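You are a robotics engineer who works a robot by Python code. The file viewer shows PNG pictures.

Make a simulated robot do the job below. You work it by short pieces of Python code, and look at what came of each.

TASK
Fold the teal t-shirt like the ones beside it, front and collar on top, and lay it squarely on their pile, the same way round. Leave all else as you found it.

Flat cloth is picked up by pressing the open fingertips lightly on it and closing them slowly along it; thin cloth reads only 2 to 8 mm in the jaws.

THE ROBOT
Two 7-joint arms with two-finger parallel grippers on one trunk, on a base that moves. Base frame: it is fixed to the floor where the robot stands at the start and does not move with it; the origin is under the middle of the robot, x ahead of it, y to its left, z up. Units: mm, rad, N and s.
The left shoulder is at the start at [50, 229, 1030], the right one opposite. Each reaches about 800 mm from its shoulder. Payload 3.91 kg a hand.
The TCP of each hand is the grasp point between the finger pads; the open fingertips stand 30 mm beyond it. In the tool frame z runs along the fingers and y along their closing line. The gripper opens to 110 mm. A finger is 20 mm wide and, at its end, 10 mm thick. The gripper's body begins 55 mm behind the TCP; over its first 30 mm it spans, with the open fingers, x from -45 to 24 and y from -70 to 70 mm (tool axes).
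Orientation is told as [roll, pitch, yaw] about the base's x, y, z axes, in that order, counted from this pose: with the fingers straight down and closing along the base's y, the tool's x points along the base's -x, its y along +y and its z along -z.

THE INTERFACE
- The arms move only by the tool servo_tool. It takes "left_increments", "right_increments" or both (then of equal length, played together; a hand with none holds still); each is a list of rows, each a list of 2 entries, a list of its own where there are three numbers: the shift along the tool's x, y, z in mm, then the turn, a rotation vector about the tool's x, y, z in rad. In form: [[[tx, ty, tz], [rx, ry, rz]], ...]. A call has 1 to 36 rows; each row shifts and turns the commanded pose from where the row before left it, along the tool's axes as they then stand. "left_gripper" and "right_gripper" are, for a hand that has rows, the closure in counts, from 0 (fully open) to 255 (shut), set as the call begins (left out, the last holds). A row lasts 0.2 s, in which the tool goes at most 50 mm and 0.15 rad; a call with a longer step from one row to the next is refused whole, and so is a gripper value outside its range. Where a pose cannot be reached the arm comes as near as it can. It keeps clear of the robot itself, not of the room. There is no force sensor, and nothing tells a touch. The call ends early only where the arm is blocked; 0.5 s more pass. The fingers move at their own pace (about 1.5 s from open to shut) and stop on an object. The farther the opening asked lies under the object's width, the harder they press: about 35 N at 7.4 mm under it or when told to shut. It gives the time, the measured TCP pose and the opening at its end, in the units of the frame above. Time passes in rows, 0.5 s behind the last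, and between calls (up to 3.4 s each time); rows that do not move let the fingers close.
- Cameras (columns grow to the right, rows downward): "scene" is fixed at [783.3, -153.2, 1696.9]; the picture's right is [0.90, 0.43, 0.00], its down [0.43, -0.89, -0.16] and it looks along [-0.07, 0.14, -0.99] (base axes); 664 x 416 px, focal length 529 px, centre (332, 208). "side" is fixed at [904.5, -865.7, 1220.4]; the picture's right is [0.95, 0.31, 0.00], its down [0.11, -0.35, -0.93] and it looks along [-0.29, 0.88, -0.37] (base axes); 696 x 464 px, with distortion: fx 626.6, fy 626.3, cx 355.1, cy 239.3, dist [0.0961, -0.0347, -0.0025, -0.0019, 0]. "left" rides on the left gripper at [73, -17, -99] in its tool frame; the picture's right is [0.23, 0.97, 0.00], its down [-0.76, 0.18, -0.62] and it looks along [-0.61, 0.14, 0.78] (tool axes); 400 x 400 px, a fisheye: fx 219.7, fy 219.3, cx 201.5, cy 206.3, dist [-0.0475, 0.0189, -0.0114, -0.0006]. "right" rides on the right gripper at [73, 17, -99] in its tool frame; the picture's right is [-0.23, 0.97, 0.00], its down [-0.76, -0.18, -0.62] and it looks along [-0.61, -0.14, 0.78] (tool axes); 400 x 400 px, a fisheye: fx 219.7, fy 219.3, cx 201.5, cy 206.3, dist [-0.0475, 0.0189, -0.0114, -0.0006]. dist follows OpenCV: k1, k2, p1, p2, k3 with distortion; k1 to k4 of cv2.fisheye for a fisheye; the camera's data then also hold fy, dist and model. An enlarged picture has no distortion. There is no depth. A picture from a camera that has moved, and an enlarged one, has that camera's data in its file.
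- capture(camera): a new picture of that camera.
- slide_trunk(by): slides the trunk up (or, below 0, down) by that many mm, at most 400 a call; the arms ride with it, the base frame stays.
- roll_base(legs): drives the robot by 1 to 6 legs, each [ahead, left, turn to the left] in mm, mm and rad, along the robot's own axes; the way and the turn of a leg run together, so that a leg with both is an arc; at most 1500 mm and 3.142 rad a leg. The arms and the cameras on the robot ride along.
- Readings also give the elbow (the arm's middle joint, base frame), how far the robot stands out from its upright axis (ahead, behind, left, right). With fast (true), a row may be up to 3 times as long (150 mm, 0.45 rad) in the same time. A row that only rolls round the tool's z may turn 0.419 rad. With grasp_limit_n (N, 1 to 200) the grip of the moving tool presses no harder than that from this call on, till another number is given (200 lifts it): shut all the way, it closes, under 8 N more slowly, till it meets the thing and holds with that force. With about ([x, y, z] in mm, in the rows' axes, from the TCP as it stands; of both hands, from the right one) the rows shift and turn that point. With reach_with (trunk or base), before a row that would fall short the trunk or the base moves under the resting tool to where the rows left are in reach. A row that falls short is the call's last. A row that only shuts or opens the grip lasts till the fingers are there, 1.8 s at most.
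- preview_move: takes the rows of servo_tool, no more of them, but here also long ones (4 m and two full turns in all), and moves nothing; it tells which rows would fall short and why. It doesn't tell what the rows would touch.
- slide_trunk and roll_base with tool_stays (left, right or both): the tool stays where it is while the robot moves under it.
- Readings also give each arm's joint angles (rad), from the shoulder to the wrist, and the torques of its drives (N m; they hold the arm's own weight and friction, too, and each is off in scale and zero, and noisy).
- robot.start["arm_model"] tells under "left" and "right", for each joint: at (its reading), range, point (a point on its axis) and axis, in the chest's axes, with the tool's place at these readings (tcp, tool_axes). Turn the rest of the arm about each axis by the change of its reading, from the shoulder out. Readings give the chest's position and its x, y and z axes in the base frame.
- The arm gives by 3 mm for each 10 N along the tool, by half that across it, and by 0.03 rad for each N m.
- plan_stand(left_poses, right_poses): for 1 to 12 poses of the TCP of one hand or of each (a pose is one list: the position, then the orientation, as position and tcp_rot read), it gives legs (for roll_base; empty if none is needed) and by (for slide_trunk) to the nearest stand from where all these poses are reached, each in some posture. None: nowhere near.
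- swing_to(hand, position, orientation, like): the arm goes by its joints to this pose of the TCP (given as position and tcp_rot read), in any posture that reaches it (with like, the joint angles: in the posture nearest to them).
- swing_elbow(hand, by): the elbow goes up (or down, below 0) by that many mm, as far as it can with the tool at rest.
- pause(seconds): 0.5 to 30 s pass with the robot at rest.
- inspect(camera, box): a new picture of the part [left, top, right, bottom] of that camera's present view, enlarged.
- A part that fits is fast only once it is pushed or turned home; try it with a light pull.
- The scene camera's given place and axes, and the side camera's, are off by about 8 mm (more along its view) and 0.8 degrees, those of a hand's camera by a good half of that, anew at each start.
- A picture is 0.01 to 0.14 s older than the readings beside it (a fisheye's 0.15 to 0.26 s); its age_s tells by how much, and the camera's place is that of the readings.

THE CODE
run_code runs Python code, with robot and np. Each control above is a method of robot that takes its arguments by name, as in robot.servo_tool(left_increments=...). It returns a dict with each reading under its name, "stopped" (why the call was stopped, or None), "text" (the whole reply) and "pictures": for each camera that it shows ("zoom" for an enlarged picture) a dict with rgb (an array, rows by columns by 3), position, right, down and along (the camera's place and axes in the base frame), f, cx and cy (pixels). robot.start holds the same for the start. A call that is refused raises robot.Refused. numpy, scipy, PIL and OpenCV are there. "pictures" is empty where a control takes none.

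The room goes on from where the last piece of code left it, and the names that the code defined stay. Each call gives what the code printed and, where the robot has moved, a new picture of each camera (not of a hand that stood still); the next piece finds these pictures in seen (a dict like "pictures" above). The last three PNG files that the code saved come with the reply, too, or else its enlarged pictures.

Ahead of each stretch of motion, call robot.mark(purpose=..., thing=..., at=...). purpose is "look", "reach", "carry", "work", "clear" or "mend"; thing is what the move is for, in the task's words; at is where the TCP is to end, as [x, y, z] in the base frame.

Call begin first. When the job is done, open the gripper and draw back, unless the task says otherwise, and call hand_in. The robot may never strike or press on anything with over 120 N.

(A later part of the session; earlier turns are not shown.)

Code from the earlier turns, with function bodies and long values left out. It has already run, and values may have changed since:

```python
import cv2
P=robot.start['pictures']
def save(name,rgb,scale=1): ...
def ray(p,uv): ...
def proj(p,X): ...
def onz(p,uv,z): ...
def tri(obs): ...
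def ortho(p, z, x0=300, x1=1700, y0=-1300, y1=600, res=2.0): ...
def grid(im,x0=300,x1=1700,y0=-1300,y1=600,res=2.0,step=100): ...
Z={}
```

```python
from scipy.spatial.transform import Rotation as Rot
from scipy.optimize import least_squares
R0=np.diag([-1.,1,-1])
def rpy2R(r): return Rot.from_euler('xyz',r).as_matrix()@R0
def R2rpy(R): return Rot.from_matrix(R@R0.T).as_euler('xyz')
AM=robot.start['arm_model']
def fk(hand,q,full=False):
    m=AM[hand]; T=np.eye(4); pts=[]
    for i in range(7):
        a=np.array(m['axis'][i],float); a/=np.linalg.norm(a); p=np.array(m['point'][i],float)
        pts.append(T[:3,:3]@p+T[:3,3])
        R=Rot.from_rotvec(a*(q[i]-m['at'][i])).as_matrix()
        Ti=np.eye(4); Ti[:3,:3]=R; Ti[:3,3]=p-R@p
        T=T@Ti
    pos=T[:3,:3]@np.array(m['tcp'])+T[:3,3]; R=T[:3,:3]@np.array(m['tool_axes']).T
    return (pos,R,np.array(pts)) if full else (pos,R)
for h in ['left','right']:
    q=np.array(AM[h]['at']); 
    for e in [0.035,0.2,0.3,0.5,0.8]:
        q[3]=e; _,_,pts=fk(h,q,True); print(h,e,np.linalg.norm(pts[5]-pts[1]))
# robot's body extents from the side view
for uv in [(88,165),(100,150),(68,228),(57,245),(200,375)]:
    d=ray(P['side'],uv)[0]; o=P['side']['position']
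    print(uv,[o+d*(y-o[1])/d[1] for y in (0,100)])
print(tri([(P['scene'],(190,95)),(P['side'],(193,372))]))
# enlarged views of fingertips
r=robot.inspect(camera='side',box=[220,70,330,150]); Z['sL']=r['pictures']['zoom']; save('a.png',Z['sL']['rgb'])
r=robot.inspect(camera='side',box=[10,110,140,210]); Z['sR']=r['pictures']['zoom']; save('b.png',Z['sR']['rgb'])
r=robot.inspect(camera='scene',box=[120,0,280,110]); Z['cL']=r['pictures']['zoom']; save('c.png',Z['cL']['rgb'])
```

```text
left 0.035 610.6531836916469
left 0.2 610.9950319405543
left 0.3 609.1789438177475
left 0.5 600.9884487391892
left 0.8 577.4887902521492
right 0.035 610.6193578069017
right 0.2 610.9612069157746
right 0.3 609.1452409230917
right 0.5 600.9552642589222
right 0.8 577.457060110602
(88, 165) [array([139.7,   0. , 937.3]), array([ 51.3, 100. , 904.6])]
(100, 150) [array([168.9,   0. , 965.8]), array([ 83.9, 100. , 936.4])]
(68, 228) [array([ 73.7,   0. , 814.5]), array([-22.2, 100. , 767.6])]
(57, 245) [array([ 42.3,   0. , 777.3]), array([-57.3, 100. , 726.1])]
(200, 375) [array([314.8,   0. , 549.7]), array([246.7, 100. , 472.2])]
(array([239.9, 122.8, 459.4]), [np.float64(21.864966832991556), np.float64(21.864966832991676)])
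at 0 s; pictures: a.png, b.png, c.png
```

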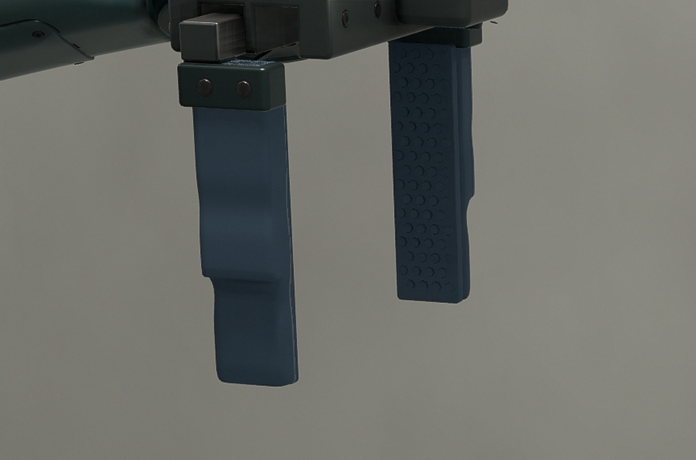

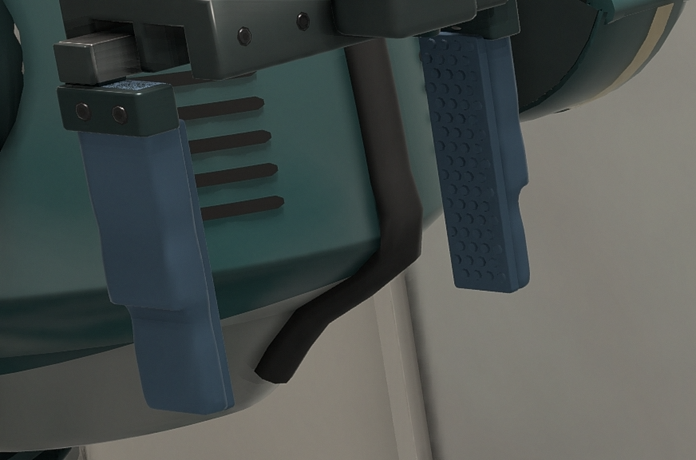

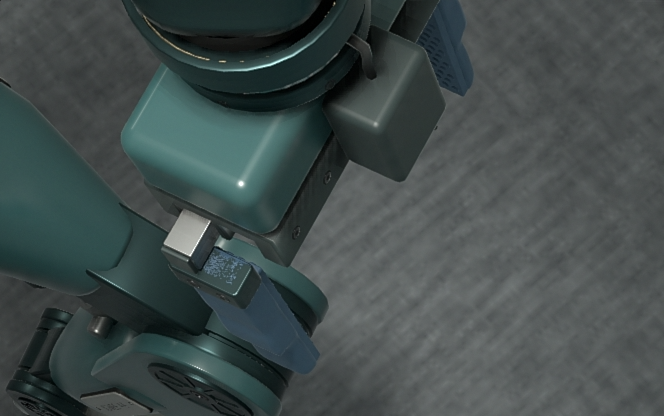

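```python
def zoomat(c,uv,half=20):
    W,H={'scene':(664,416),'side':(696,464),'left':(400,400),'right':(400,400)}[c]
    b=[max(0,int(uv[0]-half)),max(0,int(uv[1]-half)),min(W,int(uv[0]+half)),min(H,int(uv[1]+half))]
    return robot.inspect(camera=c,box=b)['pictures']['zoom']
def crop(z,X=None,uv=None,n=150):
    if uv is None: uv=proj(z,X)[0]
    x0=int(uv[0])-n; y0=int(uv[1])-n
    M=np.float32([[1,0,-x0],[0,1,-y0]])
    im=cv2.warpAffine(np.asarray(z['rgb']).astype(np.uint8),M,(2*n,2*n))
    return im,(x0,y0)
feat={'tabcorner':((512,25),(515,208)),'hem':((484,116),(524,238)),'sleeve':((298,245),(364,307)),'armpit':((306,272),(381,323)),'shoulder':((218,383),(281,415))}
rows=[[],[]]; ZF={}
for n,(a,b) in feat.items():
    for j,(c,uv) in enumerate([('scene',a),('side',b)]):
        z=zoomat(c,uv,30); X=P[c]['position']+ray(P[c],uv)[0]*1000
        im,o=crop(z,X); ZF[n,c]=(z,o); rows[j].append(im)
save('a.png',np.vstack([np.hstack(r) for r in rows]))
```

```text
at 0 s; pictures: a.png
```

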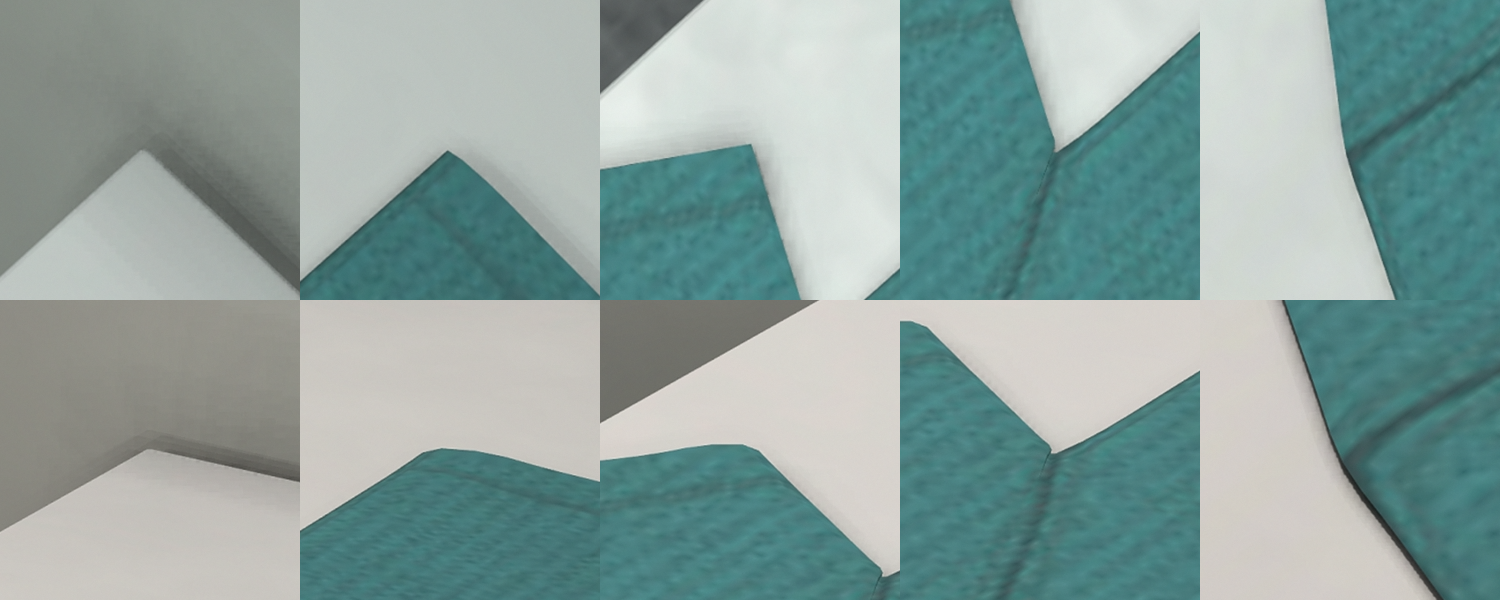

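```python
CAMS=['scene','side','left','right']
CORR={c:np.zeros(6) for c in CAMS}
def fix(p,c,corr=None):
    x=(CORR if corr is None else corr)[c]
    R=np.stack([p['right'],p['down'],p['along']],1).astype(float)
    R2=R@Rot.from_rotvec(x[3:]).as_matrix()
    q=dict(p); q['position']=np.asarray(p['position'],float)+R@x[:3]
    q['right'],q['down'],q['along']=R2.T
    return q
def tool2base(st,h,t): return np.array(st[h+'_position'])+rpy2R(st[h+'_tcp_rot'])@np.array(t,float)
OBS=[]  # (cam,pic,uv,name or xyz, sigma mm)
DZ={}   # name -> (height over the table, sigma)
def ob(c,p,uv,t,s=1.0): OBS.append((c,p,np.array(uv,float),t,s))
S0=robot.start
ob('side',Z['sL'],(250,384),tool2base(S0,'left',(0,-64,30)),1.5); ob('side',Z['sL'],(428,301),tool2base(S0,'left',(0,55,30)),1.5)
ob('side',Z['sR'],(181,411),tool2base(S0,'right',(0,-64,30)),1.5); ob('side',Z['sR'],(484,291),tool2base(S0,'right',(0,55,30)),1.5)
ob('scene',Z['cL'],(312,365),tool2base(S0,'left',(-10,-60,30)),1.5); ob('scene',Z['cL'],(469,88),tool2base(S0,'left',(-10,60,30)),1.5)
pix={'tabcorner':((144,148),(148,148)),'hem':((148,151),(135,150)),'sleeve':((152,144),(150,146)),'armpit':((156,152),(152,153)),'shoulder':((149,162),(144,168))}
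for n,(a,b) in pix.items():
    for c,uv in (('scene',a),('side',b)):
        z,o=ZF[n,c]; ob(c,z,np.add(uv,o),n,1.0)
    DZ[n]=(0,0.3) if n=='tabcorner' else (4,2)
ob('left',Z[0],(342/2,147/2),'shoulder',1.5)
def BA(verbose=True):
    global CORR,PTS,ZT
    names=sorted({o[3] for o in OBS if isinstance(o[3],str)})
    x0=np.concatenate([CORR[c] for c in CAMS]+[[800.]]+[ (lambda l: tri(l)[0] if len(l)>1 else onz(l[0][0],l[0][1],802)[0])([(fix(o[1],o[0]),o[2]) for o in OBS if isinstance(o[3],str) and o[3]==n]) for n in names])
    loc=[ray(dict(o[1],right=np.array([1.,0,0]),down=np.array([0,1.,0]),along=np.array([0,0,1.])),o[2])[0] for o in OBS]
    def f(x):
        corr={c:x[6*i:6*i+6] for i,c in enumerate(CAMS)}; zt=x[24]
        pts={n:x[25+3*i:28+3*i] for i,n in enumerate(names)}
        r=[]
        for (c,p,uv,t,s),l in zip(OBS,loc):
            q=fix(p,c,corr); X=pts[t] if isinstance(t,str) else t
            d=l@np.stack([q['right'],q['down'],q['along']])
            r+=list(np.cross(X-q['position'],d)/s)
        for n,(dz,s) in DZ.items():
            if n in pts: r.append((pts[n][2]-zt-dz)/s)
        for c in CAMS:
            k=1 if c in('scene','side') else 0.55
            r+=list(corr[c][:3]/(np.array([6,6,10])*k))+list(corr[c][3:]/(0.011*k))
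        if ZTK is not None: r.append((zt-ZTK)/0.5)
        return np.array(r)
    sol=least_squares(f,x0,x_scale=np.r_[np.tile([1,1,1,.001,.001,.001],4),np.ones(len(x0)-24)])
    x=sol.x; CORR={c:x[6*i:6*i+6] for i,c in enumerate(CAMS)}; ZT=x[24]
    PTS={n:x[25+3*i:28+3*i] for i,n in enumerate(names)}
    cov=np.linalg.inv(sol.jac.T@sol.jac)
    if verbose:
        print('ZT',round(ZT,1),'+-',round(np.sqrt(cov[24,24]),1))
        for c in CAMS: print(c,CORR[c][:3],np.degrees(CORR[c][3:]).round(2).tolist())
        print([(o[0],o[3] if isinstance(o[3],str) else 'tip',round(float(np.linalg.norm(sol.fun[3*i:3*i+3])*o[4]),1)) for i,o in enumerate(OBS)])
        print(PTS)
ZTK=None
BA()
e=onz(fix(P['scene'],'scene'),[(512,25),(80,415),(664,167)],ZT); print(e)
d=e[0]-e[1]; TH=np.arctan2(d[1],d[0])-np.pi/2; print(np.degrees(TH), np.degrees(np.arctan2(*(e[2]-e[0])[[1,0]])))
RT=Rot.from_euler('z',TH).as_matrix()
toT=lambda X:np.asarray(X,float)@RT
toB=lambda X:np.asarray(X,float)@RT.T
for n in PTS: print(n,toT(PTS[n]))
```

```text
ZT 796.2 +- 2.7
scene [-1.6 -3.4 -5.1] [0.42, -0.6, -0.3]
side [ 4.  -2.4 -9.4] [-0.14, 0.61, 0.2]
left [-0.5 -2.  -2.9] [0.16, -0.13, 0.17]
right [ 0.  0. -0.] [-0.0, 0.0, 0.0]
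[('side', 'tip', 0.7), ('side', 'tip', 0.3), ('side', 'tip', 0.2), ('side', 'tip', 1.4), ('scene', 'tip', 1.2), ('scene', 'tip', 0.5), ('scene', 'tabcorner', 0.7), ('side', 'tabcorner', 0.7), ('scene', 'hem', 0.9), ('side', 'hem', 0.9), ('scene', 'sleeve', 0.9), ('side', 'sleeve', 0.9), ('scene', 'armpit', 0.1), ('side', 'armpit', 0.2), ('scene', 'shoulder', 0.3), ('side', 'shoulder', 0.3), ('left', 'shoulder', 0.5)]
{'armpit': array([ 716.1, -136.5,  799.5]), 'hem': array([877.4, 248.5, 800. ]), 'shoulder': array([ 666.5, -364.7,  799.6]), 'sleeve': array([ 680.9, -100.1,  801.2]), 'tabcorner': array([852.4, 433.5, 796.2])}
[[ 854.7  433.5  796.2]
 [ 485.1 -506.6  796.2]
 [1197.1  301.   796.2]]
-21.458515202249647 -21.155256608837597
armpit [716.4 134.9 799.5]
hem [725.7 552.3 800. ]
shoulder [753.7 -95.6 799.6]
sleeve [670.3 155.9 801.2]
tabcorner [634.7 715.3 796.2]
at 0 s; pictures: none, as the robot has not moved
```

```python
def ik_family(h,pos,R,n=40,seed=0):
    # pos,R in chest frame; gives solutions for a range of elbow places
    m=AM[h]; lo,hi=np.array(m['range']).T; out=[]
    q=np.array(m['at'])
    for q3 in np.linspace(-2.4,1.0,18):
        def f(x):
            qq=np.r_[x[:2],q3,x[2:]]; p,Rr=fk(h,qq)
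            return np.r_[(p-pos)/100,Rot.from_matrix(Rr@R.T).as_rotvec()]
        idx=[0,1,3,4,5,6]
        s=least_squares(f,np.clip(q[idx],lo[idx]+1e-3,hi[idx]-1e-3),bounds=(lo[idx],hi[idx]),max_nfev=40)
        if s.cost<1e-5:
            qq=np.r_[s.x[:2],q3,s.x[2:]]; out.append((qq,fk(h,qq,True)[2][3]))
    return out
def Rdown(yaw,tilt=0):  # table frame; tilt>0 leans the fingers toward +u
    return Rot.from_euler('y',-tilt).as_matrix()@Rot.from_euler('z',yaw).as_matrix()@R0
import time
t=time.time()
for dz in (100,200):
  ch=np.array([420,170,1030+dz])
  for h,v,yaw in (('left',535,-np.pi/2),('right',-100,np.pi/2)):
    for (u,z,tl) in ((840,826,0),(960,1110,0.4),(690,835,0),(970,826,0),(700,1110,0)):
        fam=ik_family(h,np.array([u,v,z])-ch,Rdown(yaw,tl))
        print(dz,h,u,z,len(fam),[ (fam[i][1]+ch).round().tolist() for i in (0,-1)] if fam else None, fam[len(fam)//2][0].round(2).tolist() if fam else None)
print(time.time()-t)
```

```text
100 left 840 826 13 [[618.0, 669.0, 1168.0], [666.0, 317.0, 903.0]] [0.97, 1.2, -1.2, 1.8, 1.32, -1.43, -0.99]
100 left 960 1110 11 [[603.0, 637.0, 1279.0], [767.0, 308.0, 1128.0]] [1.8, 1.05, -1.4, 1.55, 1.49, -1.6, -1.08]
100 left 690 835 13 [[459.0, 709.0, 1109.0], [456.0, 708.0, 1101.0]] [0.74, 1.64, -1.2, 2.32, 1.29, -1.2, -0.83]
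100 left 970 826 18 [[714.0, 587.0, 1165.0], [739.0, 345.0, 984.0]] [0.86, 0.64, -0.6, 1.17, 0.87, -1.74, -1.38]
100 left 700 1110 5 [[434.0, 673.0, 1272.0], [492.0, 707.0, 1168.0]] [0.17, 1.72, 0.4, 2.18, 2.04, -1.93, -0.85]
100 right 840 826 0 None None
100 right 960 1110 0 None None
100 right 690 835 0 None None
100 right 970 826 0 None None
100 right 700 1110 0 None None
200 left 840 826 18 [[657.0, 647.0, 1227.0], [652.0, 301.0, 998.0]] [0.38, 0.91, -0.6, 1.62, 0.95, -1.49, -1.17]
200 left 960 1110 14 [[614.0, 652.0, 1339.0], [754.0, 298.0, 1155.0]] [1.28, 1.07, -1.0, 1.66, 1.25, -1.54, -1.07]
200 left 690 835 14 [[531.0, 703.0, 1217.0], [582.0, 687.0, 1261.0]] [0.28, 1.45, -1.0, 2.13, 1.03, -1.06, -0.79]
200 left 970 826 18 [[734.0, 560.0, 1201.0], [721.0, 370.0, 1050.0]] [0.77, 0.54, -0.6, 0.95, 0.78, -1.51, -1.48]
200 left 700 1110 14 [[474.0, 708.0, 1203.0], [471.0, 709.0, 1214.0]] [1.27, 1.66, -1.0, 2.34, 1.78, -1.74, -0.87]
200 right 840 826 0 None None
200 right 960 1110 0 None None
200 right 690 835 0 None None
200 right 970 826 0 None None
200 right 700 1110 0 None None
41.09275841712952
at 0 s; pictures: none, as the robot has not moved
```

```python
ST=robot.start
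def upd(r):
    global ST
    ST=r
    if r.get('stopped'): print('STOPPED:',r['stopped'])
    return r
def show(r=None):
    r=r or ST
    x,y,hd=r['robot x, y, heading']
    print('t',r['time_s'],'base',toT([x,y,0])[:2],'head',round(hd-TH,3),'chest',toT(r['chest position']),'out',r['stands out'])
    for h in('left','right'):
        print(' ',h,toT(r[h+'_position']),'rpy',np.round(R2rpy(RT.T@rpy2R(r[h+'_tcp_rot'])),3).tolist(),'w',r[h+'_grip_width'],'elbow',toT(r[h+'_elbow']),'q',np.round(r[h+'_joint angles'],2).tolist())
def leg_to(u,v,head=0):
    x,y,hd=ST['robot x, y, heading']; d=toB([u,v,0])-[x,y,0]
    d=Rot.from_euler('z',-hd).apply(d)[:2]; ph=TH+head-hd
    V=np.eye(2) if abs(ph)<1e-4 else np.array([[np.sin(ph),-(1-np.cos(ph))],[1-np.cos(ph),np.sin(ph)]])/ph
    a=np.linalg.solve(V,d); return [float(a[0]),float(a[1]),float(ph)]
robot.mark(purpose='reach',thing='teal t-shirt',at=toB([800,-130,1171]).tolist())
upd(robot.slide_trunk(by=150)); show()
L=leg_to(415,90); print(L)
upd(robot.roll_base(legs=[L])); show(); print(ST['text'])
```

```text
t 2.4 base [ 0.6 -5.3] head 0.378 chest [  -0.4    0.3 1179.6] out [521.0, 295.0, 374.0, 548.0]
  left [ 419.7  236.6 1191.7] rpy [0.001, 0.0, 0.376] w 110.2 elbow [ 208.7  407.4 1249.7] q [1.79, 0.3, -1.23, 1.36, 1.71, -2.01, 1.13]
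  right [ 405.6  -95.7 1170.8] rpy [0.0, 0.001, 0.377] w 110.1 elbow [ 387.4 -362.6 1225.5] q [1.78, 1.0, -1.16, 2.08, -1.15, 2.01, -1.95]
[427.4843826681025, 15.89503351571952, -0.37752174286851325]
t 5.4 base [417.9  92.2] head -0.006 chest [ 414.4   94.6 1179.3] out [521.0, 295.0, 374.0, 548.0]
  left [ 890.7  160.7 1191. ] rpy [-0.001, 0.0, -0.002] w 110.2 elbow [ 757.8  398.9 1254. ] q [1.79, 0.3, -1.23, 1.36, 1.71, -2.01, 1.13]
  right [ 755.1 -144.  1170.1] rpy [-0.001, -0.001, -0.002] w 110.1 elbow [ 635.4 -388.9 1223.6] q [1.78, 1.0, -1.16, 2.08, -1.15, 2.01, -1.95]
time_s: 5.4
left_position: [887.7, -176.3, 1191.0]
left_tcp_rot: [-0.001, 0.0, -0.377]
left_grip_width: 110.2
left_joint angles: [1.794, 0.304, -1.229, 1.365, 1.71, -2.009, 1.131]
left_joint torques: [12.77, -0.43, 3.23, -0.82, 0.09, -0.02, -0.01]
left_elbow: [851.2, 94.0, 1254.0]
right_position: [650.1, -410.3, 1170.1]
right_tcp_rot: [-0.001, -0.001, -0.377]
right_grip_width: 110.1
right_joint angles: [1.784, 1.002, -1.162, 2.077, -1.152, 2.012, -1.946]
right_joint torques: [9.63, -1.13, 5.19, -1.94, 0.04, -0.05, 0.02]
right_elbow: [449.1, -594.4, 1223.6]
trunk travel left (down, up): [-399.0, 104.0]
robot x, y, heading: [422.7, -67.1, -0.381]
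stands out: [521.0, 295.0, 374.0, 548.0]
chest position: [420.3, -63.6, 1179.3]
chest axes: [[0.93, -0.3675, -0.0002], [0.3675, 0.93, 0.0001], [0.0002, -0.0002, 1.0]]
at 5 s; pictures: scene, right, left, side
```

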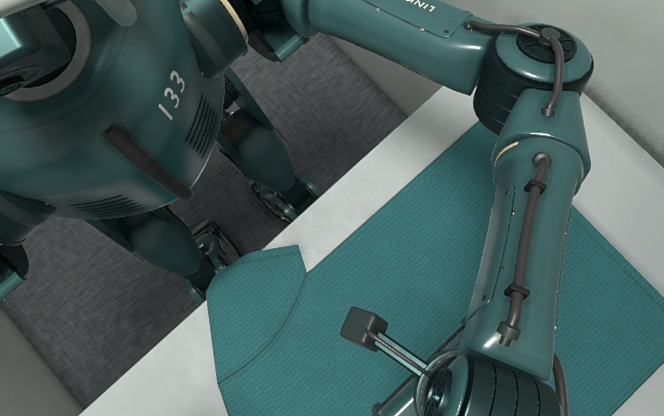

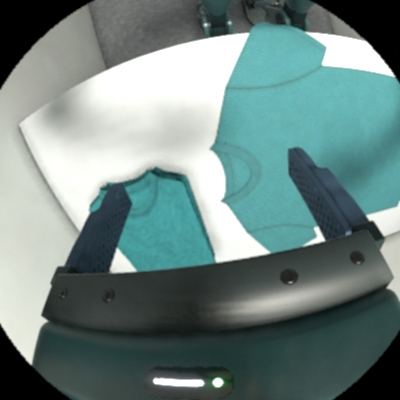

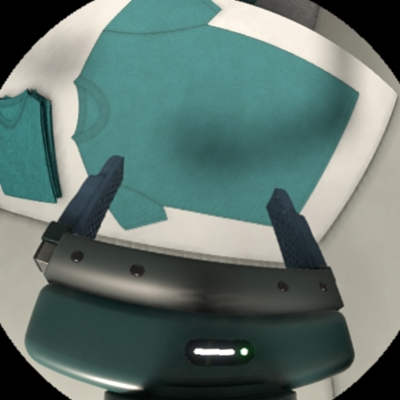

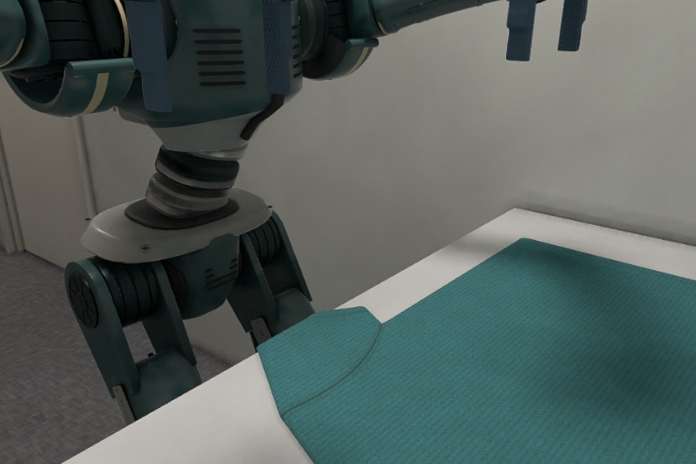

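```python
P1=dict(seen); S1=ST
def zoom(c,b): return robot.inspect(camera=c,box=[int(x) for x in b])['pictures']['zoom']
Z['Lp']=zoom('left',[0,80,80,215]); Z['Rp']=zoom('right',[80,150,235,280]); Z['Rc']=zoom('right',[180,130,280,215])
save('a.png',Z['Lp']['rgb'],2.5); save('b.png',Z['Rp']['rgb'],2.5)
def orthoT(p,c,z,u0=550,u1=1480,v0=-760,v1=760,res=1.5,g=True):
    p=fix(p,c)
    us=np.arange(u1,u0,-res); vs=np.arange(v1,v0,-res)
    U,V=np.meshgrid(us,vs,indexing='ij')
    uv=proj(p,toB(np.stack([U.ravel(),V.ravel(),np.full(U.size,z)],1)))
    im=cv2.remap(np.asarray(p['rgb']).astype(np.uint8),uv[:,0].reshape(U.shape).astype(np.float32),uv[:,1].reshape(U.shape).astype(np.float32),cv2.INTER_CUBIC)
    return grid(im,u0,u1,v0,v1,res,step=100 if res>0.9 else 50) if g else im
save('c.png',np.vstack([orthoT(P1['left'],'left',800),orthoT(P1['right'],'right',800)]))
```

```text
at 5 s; pictures: a.png, b.png, c.png
```

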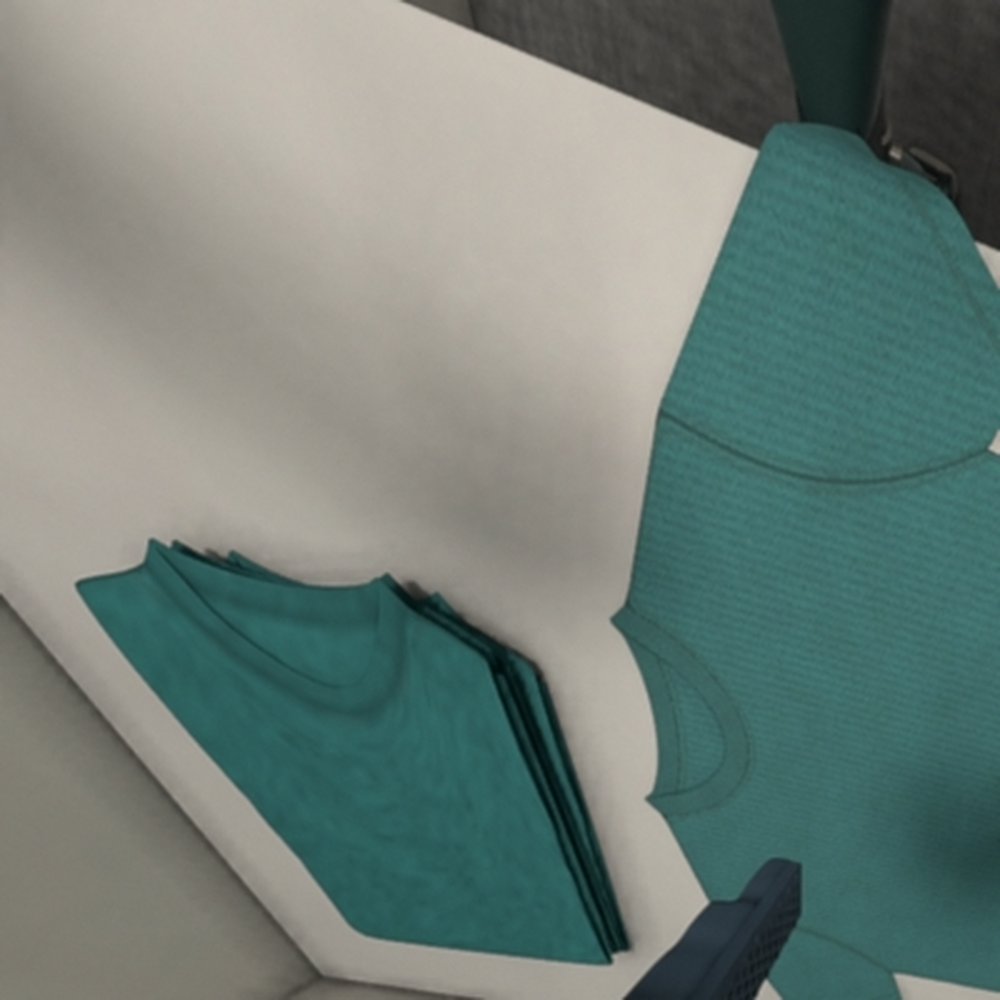

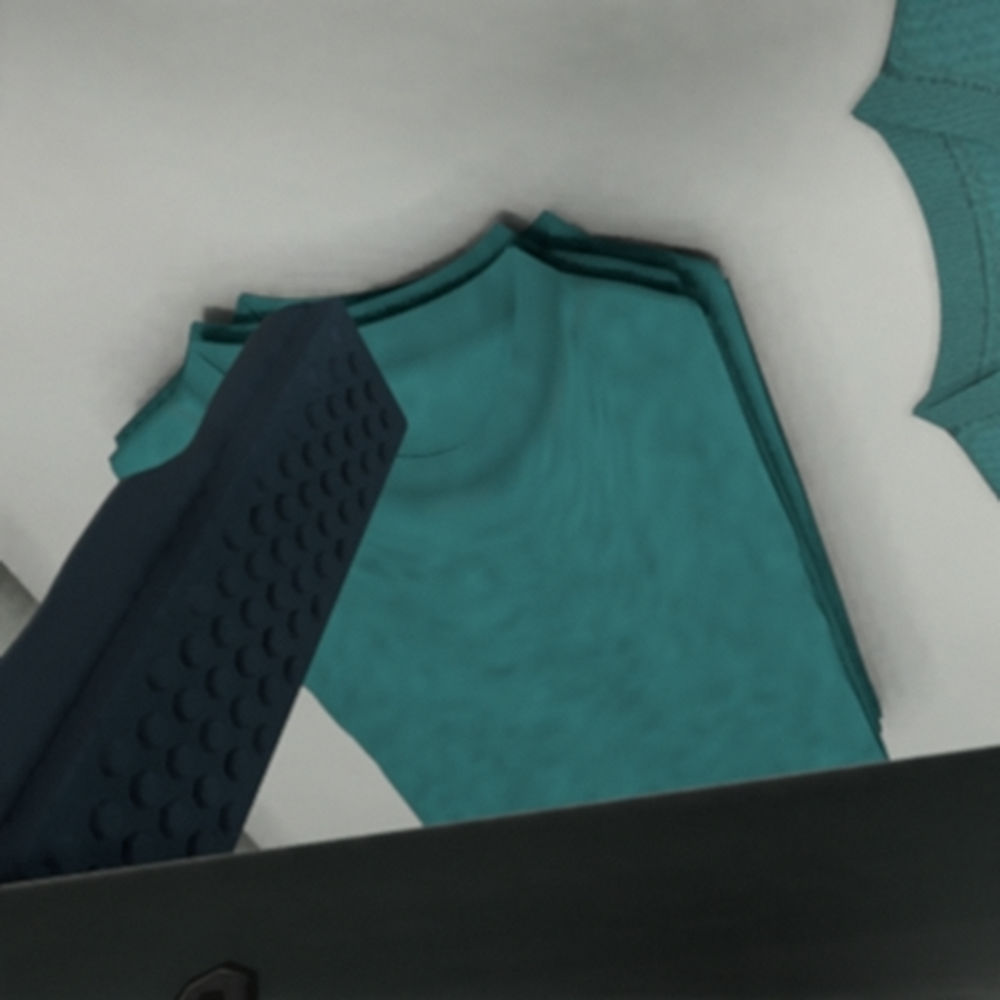

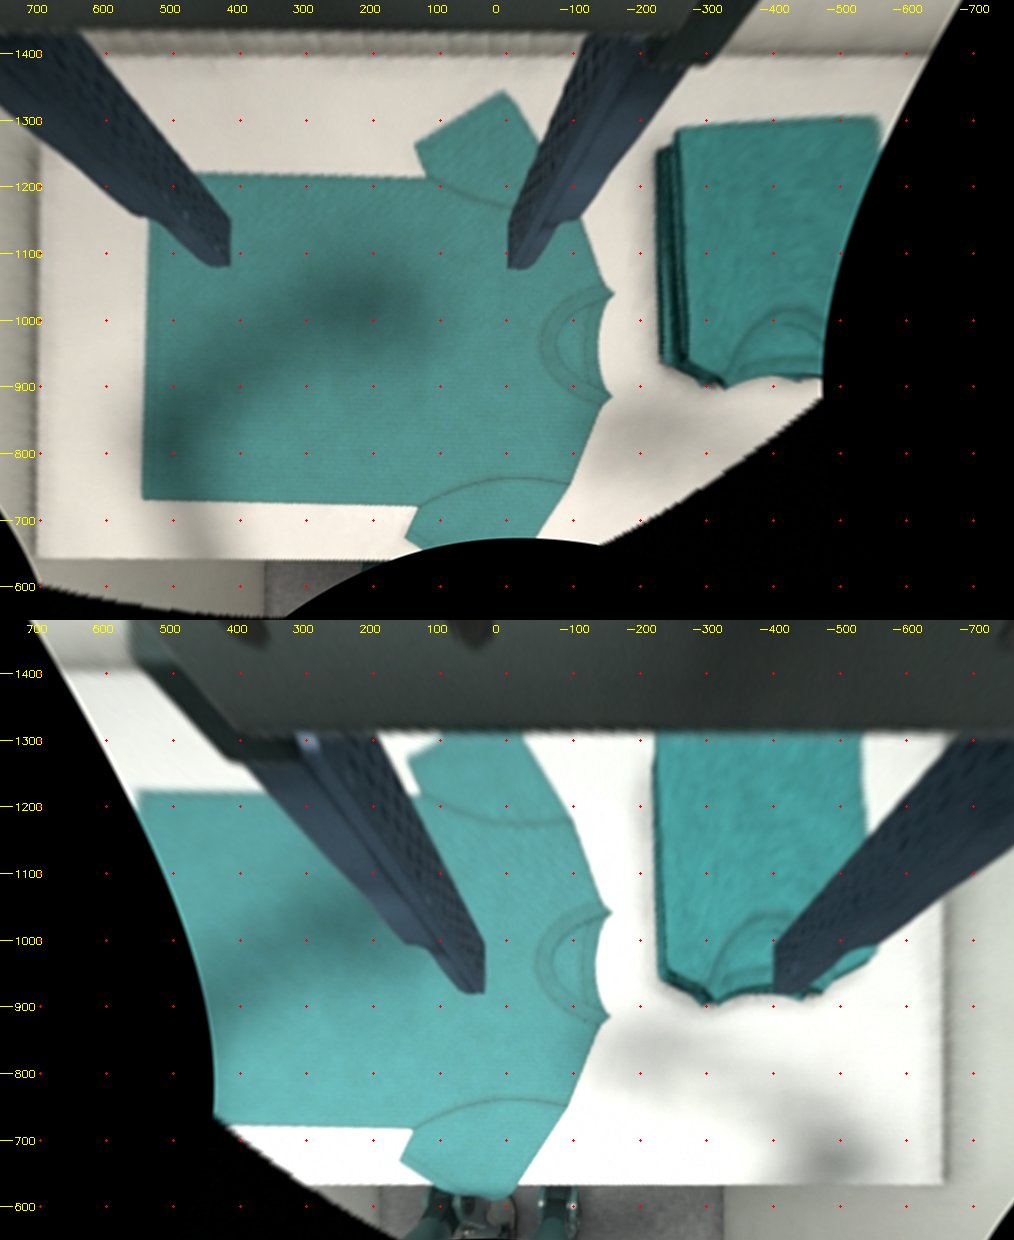

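```python
def montage(items,ncol=5,n=120,half=17,name='a.png',pics=None):
    out={}; tiles=[]
    for c,nm,X in items:
        p=(pics or seen)[c]
        uv=proj(fix(p,c),X)[0]
        try: z=zoomat(c,np.clip(uv,[2,2],np.array(p['rgb'].shape[1::-1])-3),half)
        except Exception as e: print(c,nm,e); continue
        im,o=crop(z,uv=proj(fix(z,c),X)[0],n=n)
        im=im.copy(); cv2.putText(im,c[:2]+' '+nm,(3,12),0,0.45,(255,0,0),1); cv2.circle(im,(n,n),1,(255,0,0),-1)
        out[c,nm]=(z,o); tiles.append(im)
    while len(tiles)%ncol: tiles.append(np.zeros_like(tiles[0]))
    save(name,np.vstack([np.hstack(tiles[i:i+ncol]) for i in range(0,len(tiles),ncol)]))
    keys=list(out)
    def get(i,xy):  # pixel in montage -> (cam,name,zoom,uv)
        c,nm=keys[i]; z,o=out[c,nm]
        return c,nm,z,np.array([xy[0]-(i%ncol)*2*n+o[0],xy[1]-(i//ncol)*2*n+o[1]],float)
    return get
G={n:PTS[n] for n in ('hem','armpit','shoulder','sleeve')}
G.update(colN=toB([884,-157,800]),colF=toB([1040,-160,800]),armF=toB([1213,124,800]),slvF=toB([1266,142,800]),shF=toB([1168,-105,800]))
items=[(c,n,X) for c in('left','right') for n,X in G.items()]
items+=[('left','tabcorner',PTS['tabcorner']),('right','tabR',toB([633,-656,796]))]
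get=montage(items,ncol=5,n=130)
```

```text
at 5 s; pictures: a.png
```

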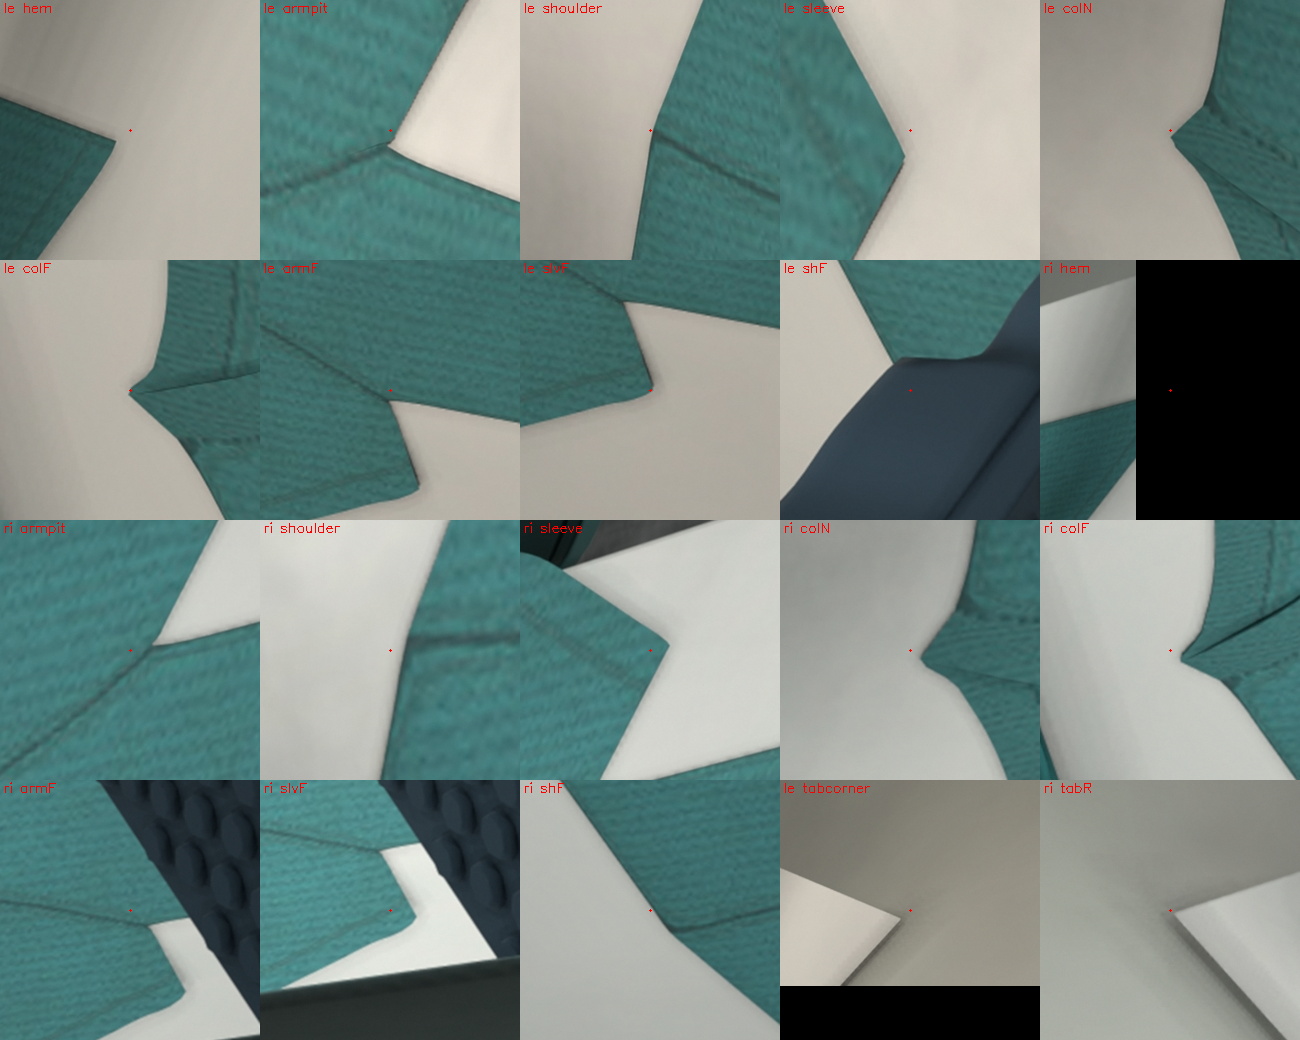

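```python
for i,xy in {0:(116,142),1:(388,146),2:(652,131),3:(905,157),4:(1171,137),5:(130,393),6:(389,401),7:(654,385),10:(153,646),11:(408,640),12:(670,645),13:(920,657),14:(1182,658),15:(148,926),16:(416,917),17:(672,932),18:(902,918),19:(1174,913)}.items():
    c,nm,z,uv=get(i,xy); ob(c,z,uv,nm,1.0)
    if nm not in DZ: DZ[nm]=(0,0.3) if nm.startswith('tab') else (4,2)
# pile top
for nm,l in {'pColL':[('left',Z['Lp'],(386,575)),('right',Z['Rp'],(513,247))],
             'pShL':[('left',Z['Lp'],(488,659)),('right',Z['Rp'],(699,301))],
             'pShR':[('left',Z['Lp'],(76,583)),('right',Z['Rp'],(110,460))],
             'pColR':[('left',Z['Lp'],(151,539)),('right',Z['Rp'],(196,344))]}.items():
    for c,z,uv in l: ob(c,z,np.array(uv)/2.5-0.3,nm,2)
ob('left',Z['Lp'],np.array((611,964))/2.5,'pFarL',2); ob('left',Z[4],np.array((322,472))/2,'pFarL',2)
BA()
for n in PTS: print(n,toT(PTS[n]))
```

```text
ZT 797.5 +- 2.4
scene [-2.8 -2.8 -3.8] [0.45, -0.55, -0.17]
side [ 1.5 -4.8 -7.9] [-0.23, 0.75, 0.11]
left [ 0.2 -1.8 -6.7] [0.24, 0.07, -0.0]
right [-2.7 -2.   6. ] [0.11, -0.01, -0.13]
[('side', 'tip', 0.9), ('side', 'tip', 0.3), ('side', 'tip', 0.6), ('side', 'tip', 1.6), ('scene', 'tip', 1.0), ('scene', 'tip', 0.8), ('scene', 'tabcorner', 0.6), ('side', 'tabcorner', 0.8), ('scene', 'hem', 0.8), ('side', 'hem', 1.1), ('scene', 'sleeve', 0.5), ('side', 'sleeve', 1.2), ('scene', 'armpit', 0.3), ('side', 'armpit', 0.2), ('scene', 'shoulder', 0.3), ('side', 'shoulder', 0.9), ('left', 'shoulder', 1.2), ('left', 'hem', 0.5), ('left', 'armpit', 0.3), ('left', 'shoulder', 0.7), ('left', 'sleeve', 0.6), ('left', 'colN', 0.3), ('left', 'colF', 0.5), ('left', 'armF', 0.5), ('left', 'slvF', 0.6), ('right', 'armpit', 0.2), ('right', 'shoulder', 0.7), ('right', 'sleeve', 0.1), ('right',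 'colN', 0.3), ('right', 'colF', 0.5), ('right', 'armF', 0.7), ('right', 'slvF', 0.7), ('right', 'shF', 0.0), ('left', 'tabcorner', 0.3), ('right', 'tabR', 0.0), ('left', 'pColL', 2.8), ('right', 'pColL', 2.8), ('left', 'pShL', 0.2), ('right', 'pShL', 0.2), ('left', 'pShR', 1.0), ('right', 'pShR', 1.0), ('left', 'pColR', 0.2), ('right', 'pColR', 0.2), ('left', 'pFarL', 0.2), ('left', 'pFarL', 0.2)]
{'armF': array([1178.5, -327.8,  800.4]), 'armpit': array([ 715.9, -136.7,  800.8]), 'colF': array([ 909. , -528.1,  801.7]), 'colN': array([ 765.5, -469.9,  801.5]), 'hem': array([877.2, 246.9, 801.4]), 'pColL': array([ 721.1, -601.2,  837.6]), 'pColR': array([ 679.8, -740. ,  844.5]), 'pFarL': array([1080.2, -655.1,  845.2]), 'pShL': array([ 778.8, -552.2,  850.9]), 'pShR': array([ 694.8, -809.2,  856.6]), 'shF': array([1056.6, -523. ,  801.5]), 'shoulder': array([ 665.3, -363.6,  801. ]), 'sleeve': array([ 681. , -100.4,  802.4]), 'slvF': array([1226. , -325.7,  802. ]), 'tabR': array([ 354.2, -839.2,  797.5]), 'tabcorner': array([852.9, 431.9, 797.5])}
armF [1216.7  126.   800.4]
armpit [716.3 134.7 800.8]
colF [1039.2 -158.9  801.7]
colN [ 884.3 -157.3  801.5]
hem [726.1 550.7 801.4]
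pColL [ 891.  -295.7  837.6]
pColR [ 903.4 -440.   844.5]
pFarL [1245.  -214.5  845.2]
pShL [ 926.8 -229.   850.9]
pShR [ 942.7 -498.9  856.6]
shF [1174.7 -100.2  801.5]
shoulder [752.2 -95.  801. ]
sleeve [670.5 155.7 802.4]
slvF [1260.2  145.4  802. ]
tabR [ 636.6 -651.5  797.5]
tabcorner [635.7 714.  797.5]
at 5 s; pictures: none, as the robot has not moved
```

```python
save('a.png',np.hstack([orthoT(Z['Lp'],'left',849,850,1320,-580,-150,0.6),orthoT(Z['Rp'],'right',849,850,1320,-580,-150,0.6)]))
save('b.png',orthoT(P1['left'],'left',801,560,1420,-260,740,0.95))
for z_ in (845,852):
    print(toT(onz(fix(Z['Lp'],'left'),np.array([(76,583),(151,539),(386,575),(488,659),(611,964),(357,933),(250,803),(300,860)])/2.5,z_)))
```

```text
[[ 945.7 -514.4  845. ]
 [ 903.5 -439.   845. ]
 [ 887.9 -285.8  845. ]
 [ 928.6 -233.4  845. ]
 [1245.2 -214.9  845. ]
 [1262.8 -494.3  845. ]
 [1110.7 -506.4  845. ]
 [1169.6 -498.5  845. ]]
[[ 943.6 -504.1  852. ]
 [ 902.1 -429.9  852. ]
 [ 886.7 -279.1  852. ]
 [ 926.8 -227.5  852. ]
 [1238.5 -209.3  852. ]
 [1255.7 -484.4  852. ]
 [1106.1 -496.3  852. ]
 [1164.  -488.5  852. ]]
at 5 s; pictures: a.png, b.png
```

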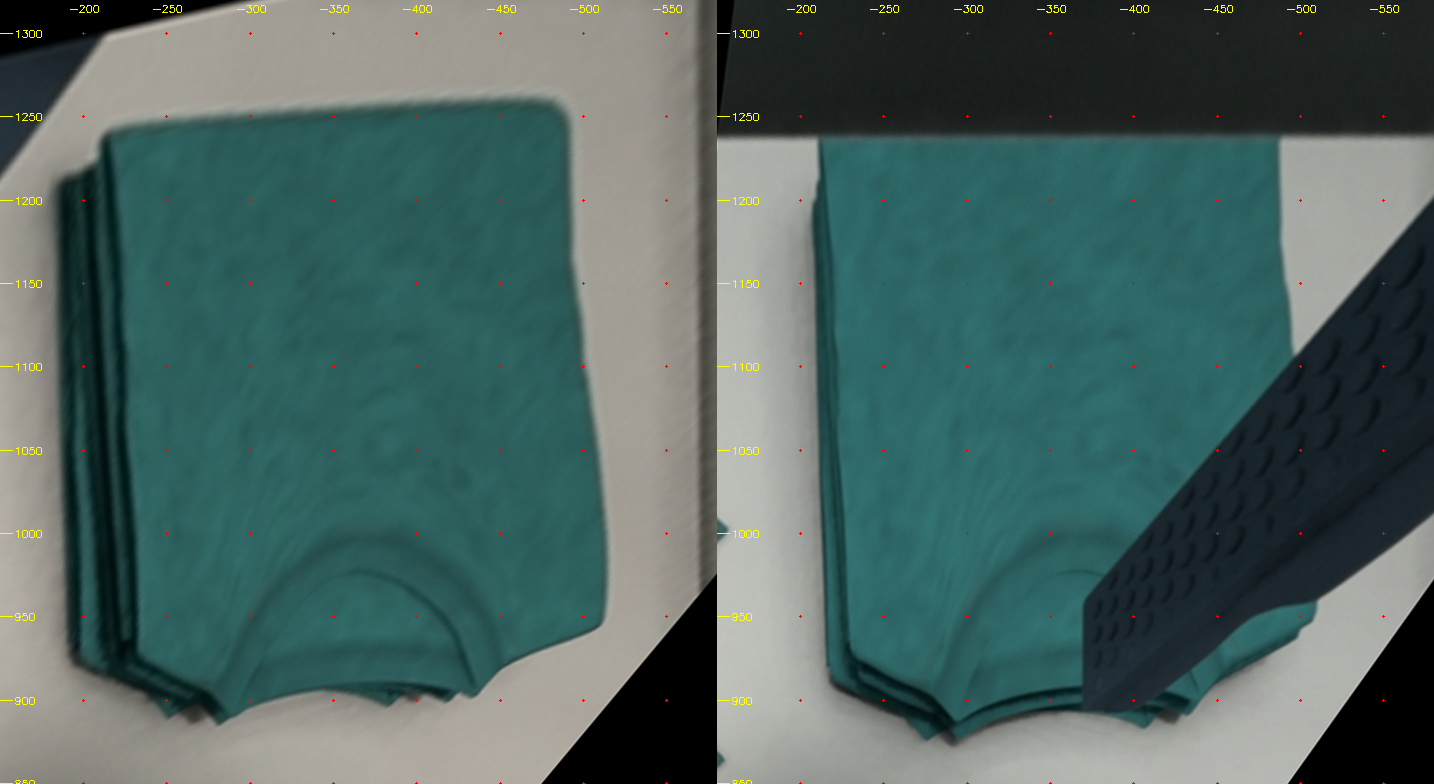

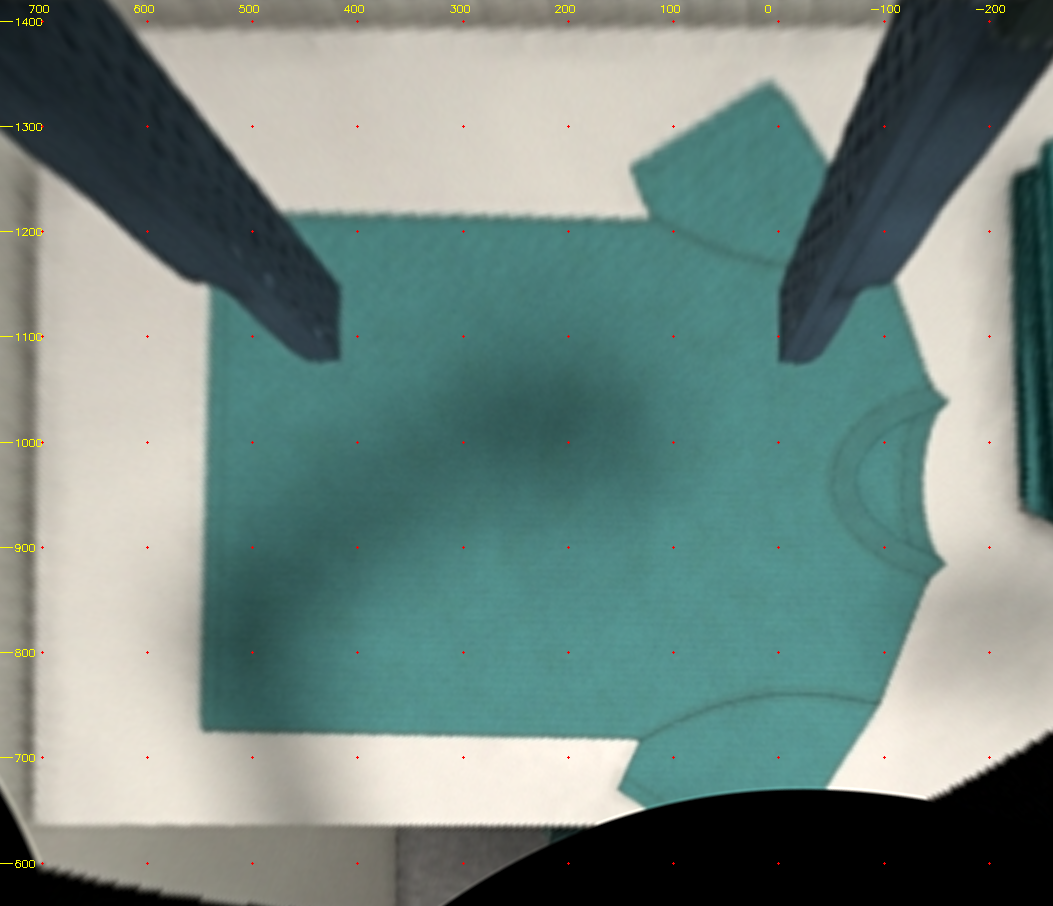

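```python
from scipy.spatial.transform import Slerp
from scipy.interpolate import PchipInterpolator, CubicSpline
CMD={}
def sync(h=None):
    for k in ([h] if h else ['left','right']):
        CMD[k]=(toT(ST[k+'_position']),RT.T@rpy2R(ST[k+'_tcp_rot']))
sync()
def rows_from(start,poses):
    p,R=start; out=[]
    for p2,R2 in poses:
        out.append([(R.T@(np.asarray(p2)-p)).tolist(),Rot.from_matrix(R.T@R2).as_rotvec().tolist()])
        p,R=np.asarray(p2,float),R2
    return out
def ease(n,a=0.25):
    t=(np.arange(n)+0.5)/n; v=np.minimum(1,np.minimum(t,1-t)/a); s=np.cumsum(v); return s/s[-1]
def path(h,wps,n,a=0.25,ts=None):
    # wps: list of (pos,R); smooth path from the commanded pose
    ps=np.array([CMD[h][0]]+[np.asarray(w[0],float) for w in wps]); Rs=[CMD[h][1]]+[w[1] for w in wps]
    if ts is None:
        d=np.linalg.norm(np.diff(ps,axis=0),axis=1)+1e-3; ts=np.r_[0,np.cumsum(d)]/d.sum()
    s=np.clip(ease(n,a),0,1); f=PchipInterpolator(ts,ps); sl=Slerp(ts,Rot.from_matrix(Rs))
    return [(f(x),sl(min(x,ts[-1])).as_matrix()) for x in s]
def cnt(w): return int(round(np.clip(255*(1-w/110.),0,255)))
def go(L=None,Rr=None,lw=None,rw=None,preview=False,**kw):
    a={}
    if L is not None: a['left_increments']=rows_from(CMD['left'],L)
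    if Rr is not None: a['right_increments']=rows_from(CMD['right'],Rr)
    if preview:
        for k,v in a.items(): print(k,len(v),'max step',round(max(np.linalg.norm(r[0]) for r in v),1),round(max(np.linalg.norm(r[1]) for r in v),3))
        print(robot.preview_move(**a)['text']); return
    if lw is not None: a['left_gripper']=cnt(lw)
    if rw is not None: a['right_gripper']=cnt(rw)
    r=upd(robot.servo_tool(**a,**kw))
    if L is not None: CMD['left']=(np.asarray(L[-1][0],float),L[-1][1])
    if Rr is not None: CMD['right']=(np.asarray(Rr[-1][0],float),Rr[-1][1])
    for h in('left','right'):
        print(h,'meas-cmd',toT(r[h+'_position'])-CMD[h][0],'rot',Rot.from_matrix(RT.T@rpy2R(r[h+'_tcp_rot'])@CMD[h][1].T).as_rotvec().round(3).tolist(),'w',r[h+'_grip_width'],'tq',r[h+'_joint torques'])
    return r
YF=np.radians(-91)
GL=np.array([834.5,531.]); GR=np.array([823.5,-104.])
pl=path('left',[((850,470,1010),Rdown(YF*0.8)),((*GL,865),Rdown(YF))],20)
pr=path('right',[((812,-110,990),Rdown(YF*0.75)),((*GR,865),Rdown(YF))],20)
go(pl,pr,preview=True)
```

```text
left_increments 20 max step 37.8 0.122
right_increments 20 max step 21.5 0.131
every row is in reach
at 5 s; pictures: scene, side
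```

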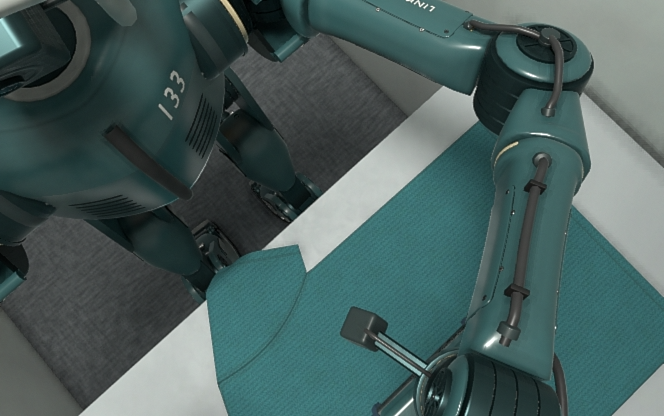

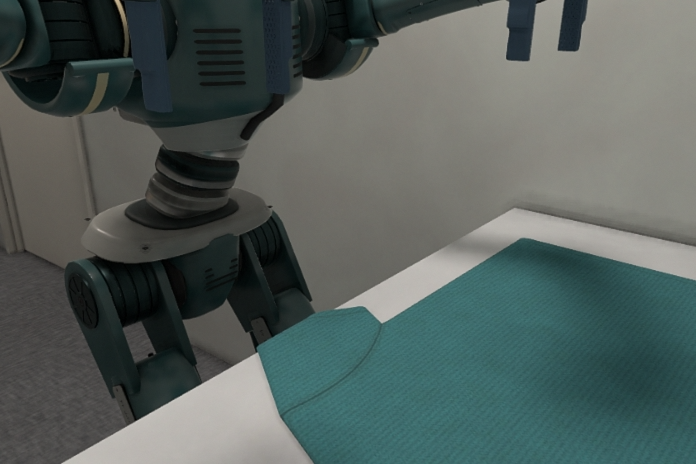

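```python
def seq(v,du=0):
    return [((828+du,v,865),Rdown(YF)),((828+du,v,827),Rdown(YF)),((890+du,v,980),Rdown(YF)),((940+du,v,1100),Rdown(YF)),((690,v,840),Rdown(YF)),((700,v,900),Rdown(YF)),((968,v,900),Rdown(YF)),((968,v,827),Rdown(YF)),((860,v,1050),Rdown(YF)),((700,v,1110),Rdown(YF)),((968,v,840),Rdown(YF))]
go(seq(531,6),seq(-104,-5),preview=True)
```

```text
left_increments 11 max step 496.6 1.586
right_increments 11 max step 380.4 1.586
every row is in reach
at 5 s; pictures: scene, side
```

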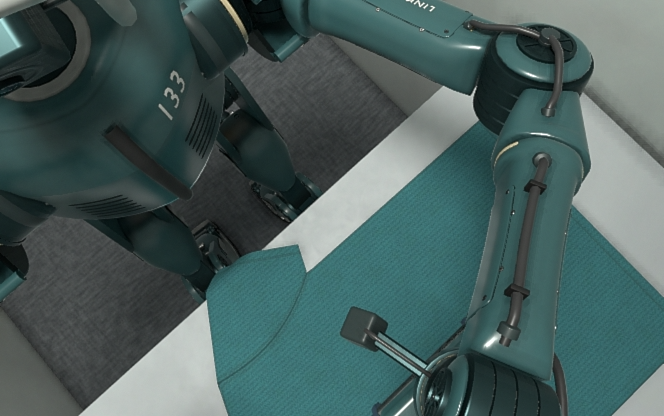

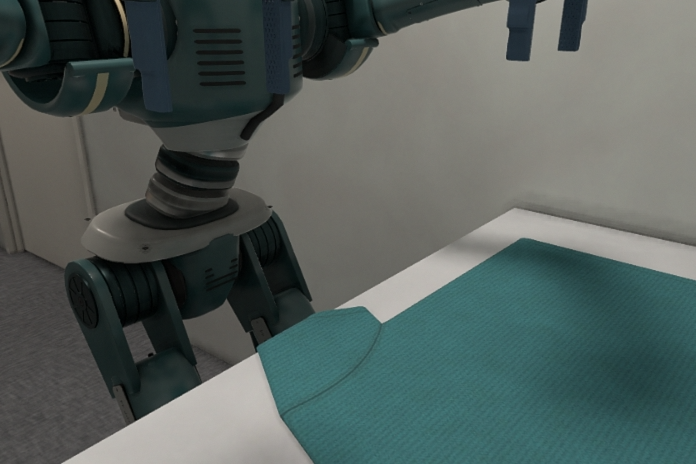

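```python
pl=path('left',[((850,470,1000),Rdown(YF*0.8)),((*GL,850),Rdown(YF))],20)
pr=path('right',[((812,-110,980),Rdown(YF*0.75)),((*GR,850),Rdown(YF))],20)
robot.mark(purpose='reach',thing='teal t-shirt, near fold line at hem and shoulder',at=toB([*GL,827]).tolist())
go(pl,pr,lw=56,rw=56); show()
```

```text
left meas-cmd [-2.4  0.4  0.6] rot [0.001, 0.006, 0.004] w 56.4 tq [8.04, 2.2, 3.49, 0.14, -0.09, 0.09, 0.03]
right meas-cmd [-0.5 -0.2  0.5] rot [-0.002, 0.002, 0.005] w 56.5 tq [10.98, 1.41, 6.27, 1.34, -0.05, -0.09, 0.03]
t 9.7 base [418.4  92.2] head -0.006 chest [ 414.7   94.5 1179. ] out [475.0, 295.0, 579.0, 511.0]
  left [832.1 531.4 850.6] rpy [-0.006, 0.001, -1.584] w 56.4 elbow [ 569.1  616.4 1152.9] q [1.33, 1.29, -1.71, 1.64, 1.47, -1.21, -1.21]
  right [ 823.  -104.2  850.5] rpy [-0.002, -0.002, -1.583] w 56.5 elbow [ 676.5 -354.  1122.3] q [1.31, 0.84, -1.7, 1.9, -1.84, 1.33, -0.45]
at 10 s; pictures: scene, right, left, side
```

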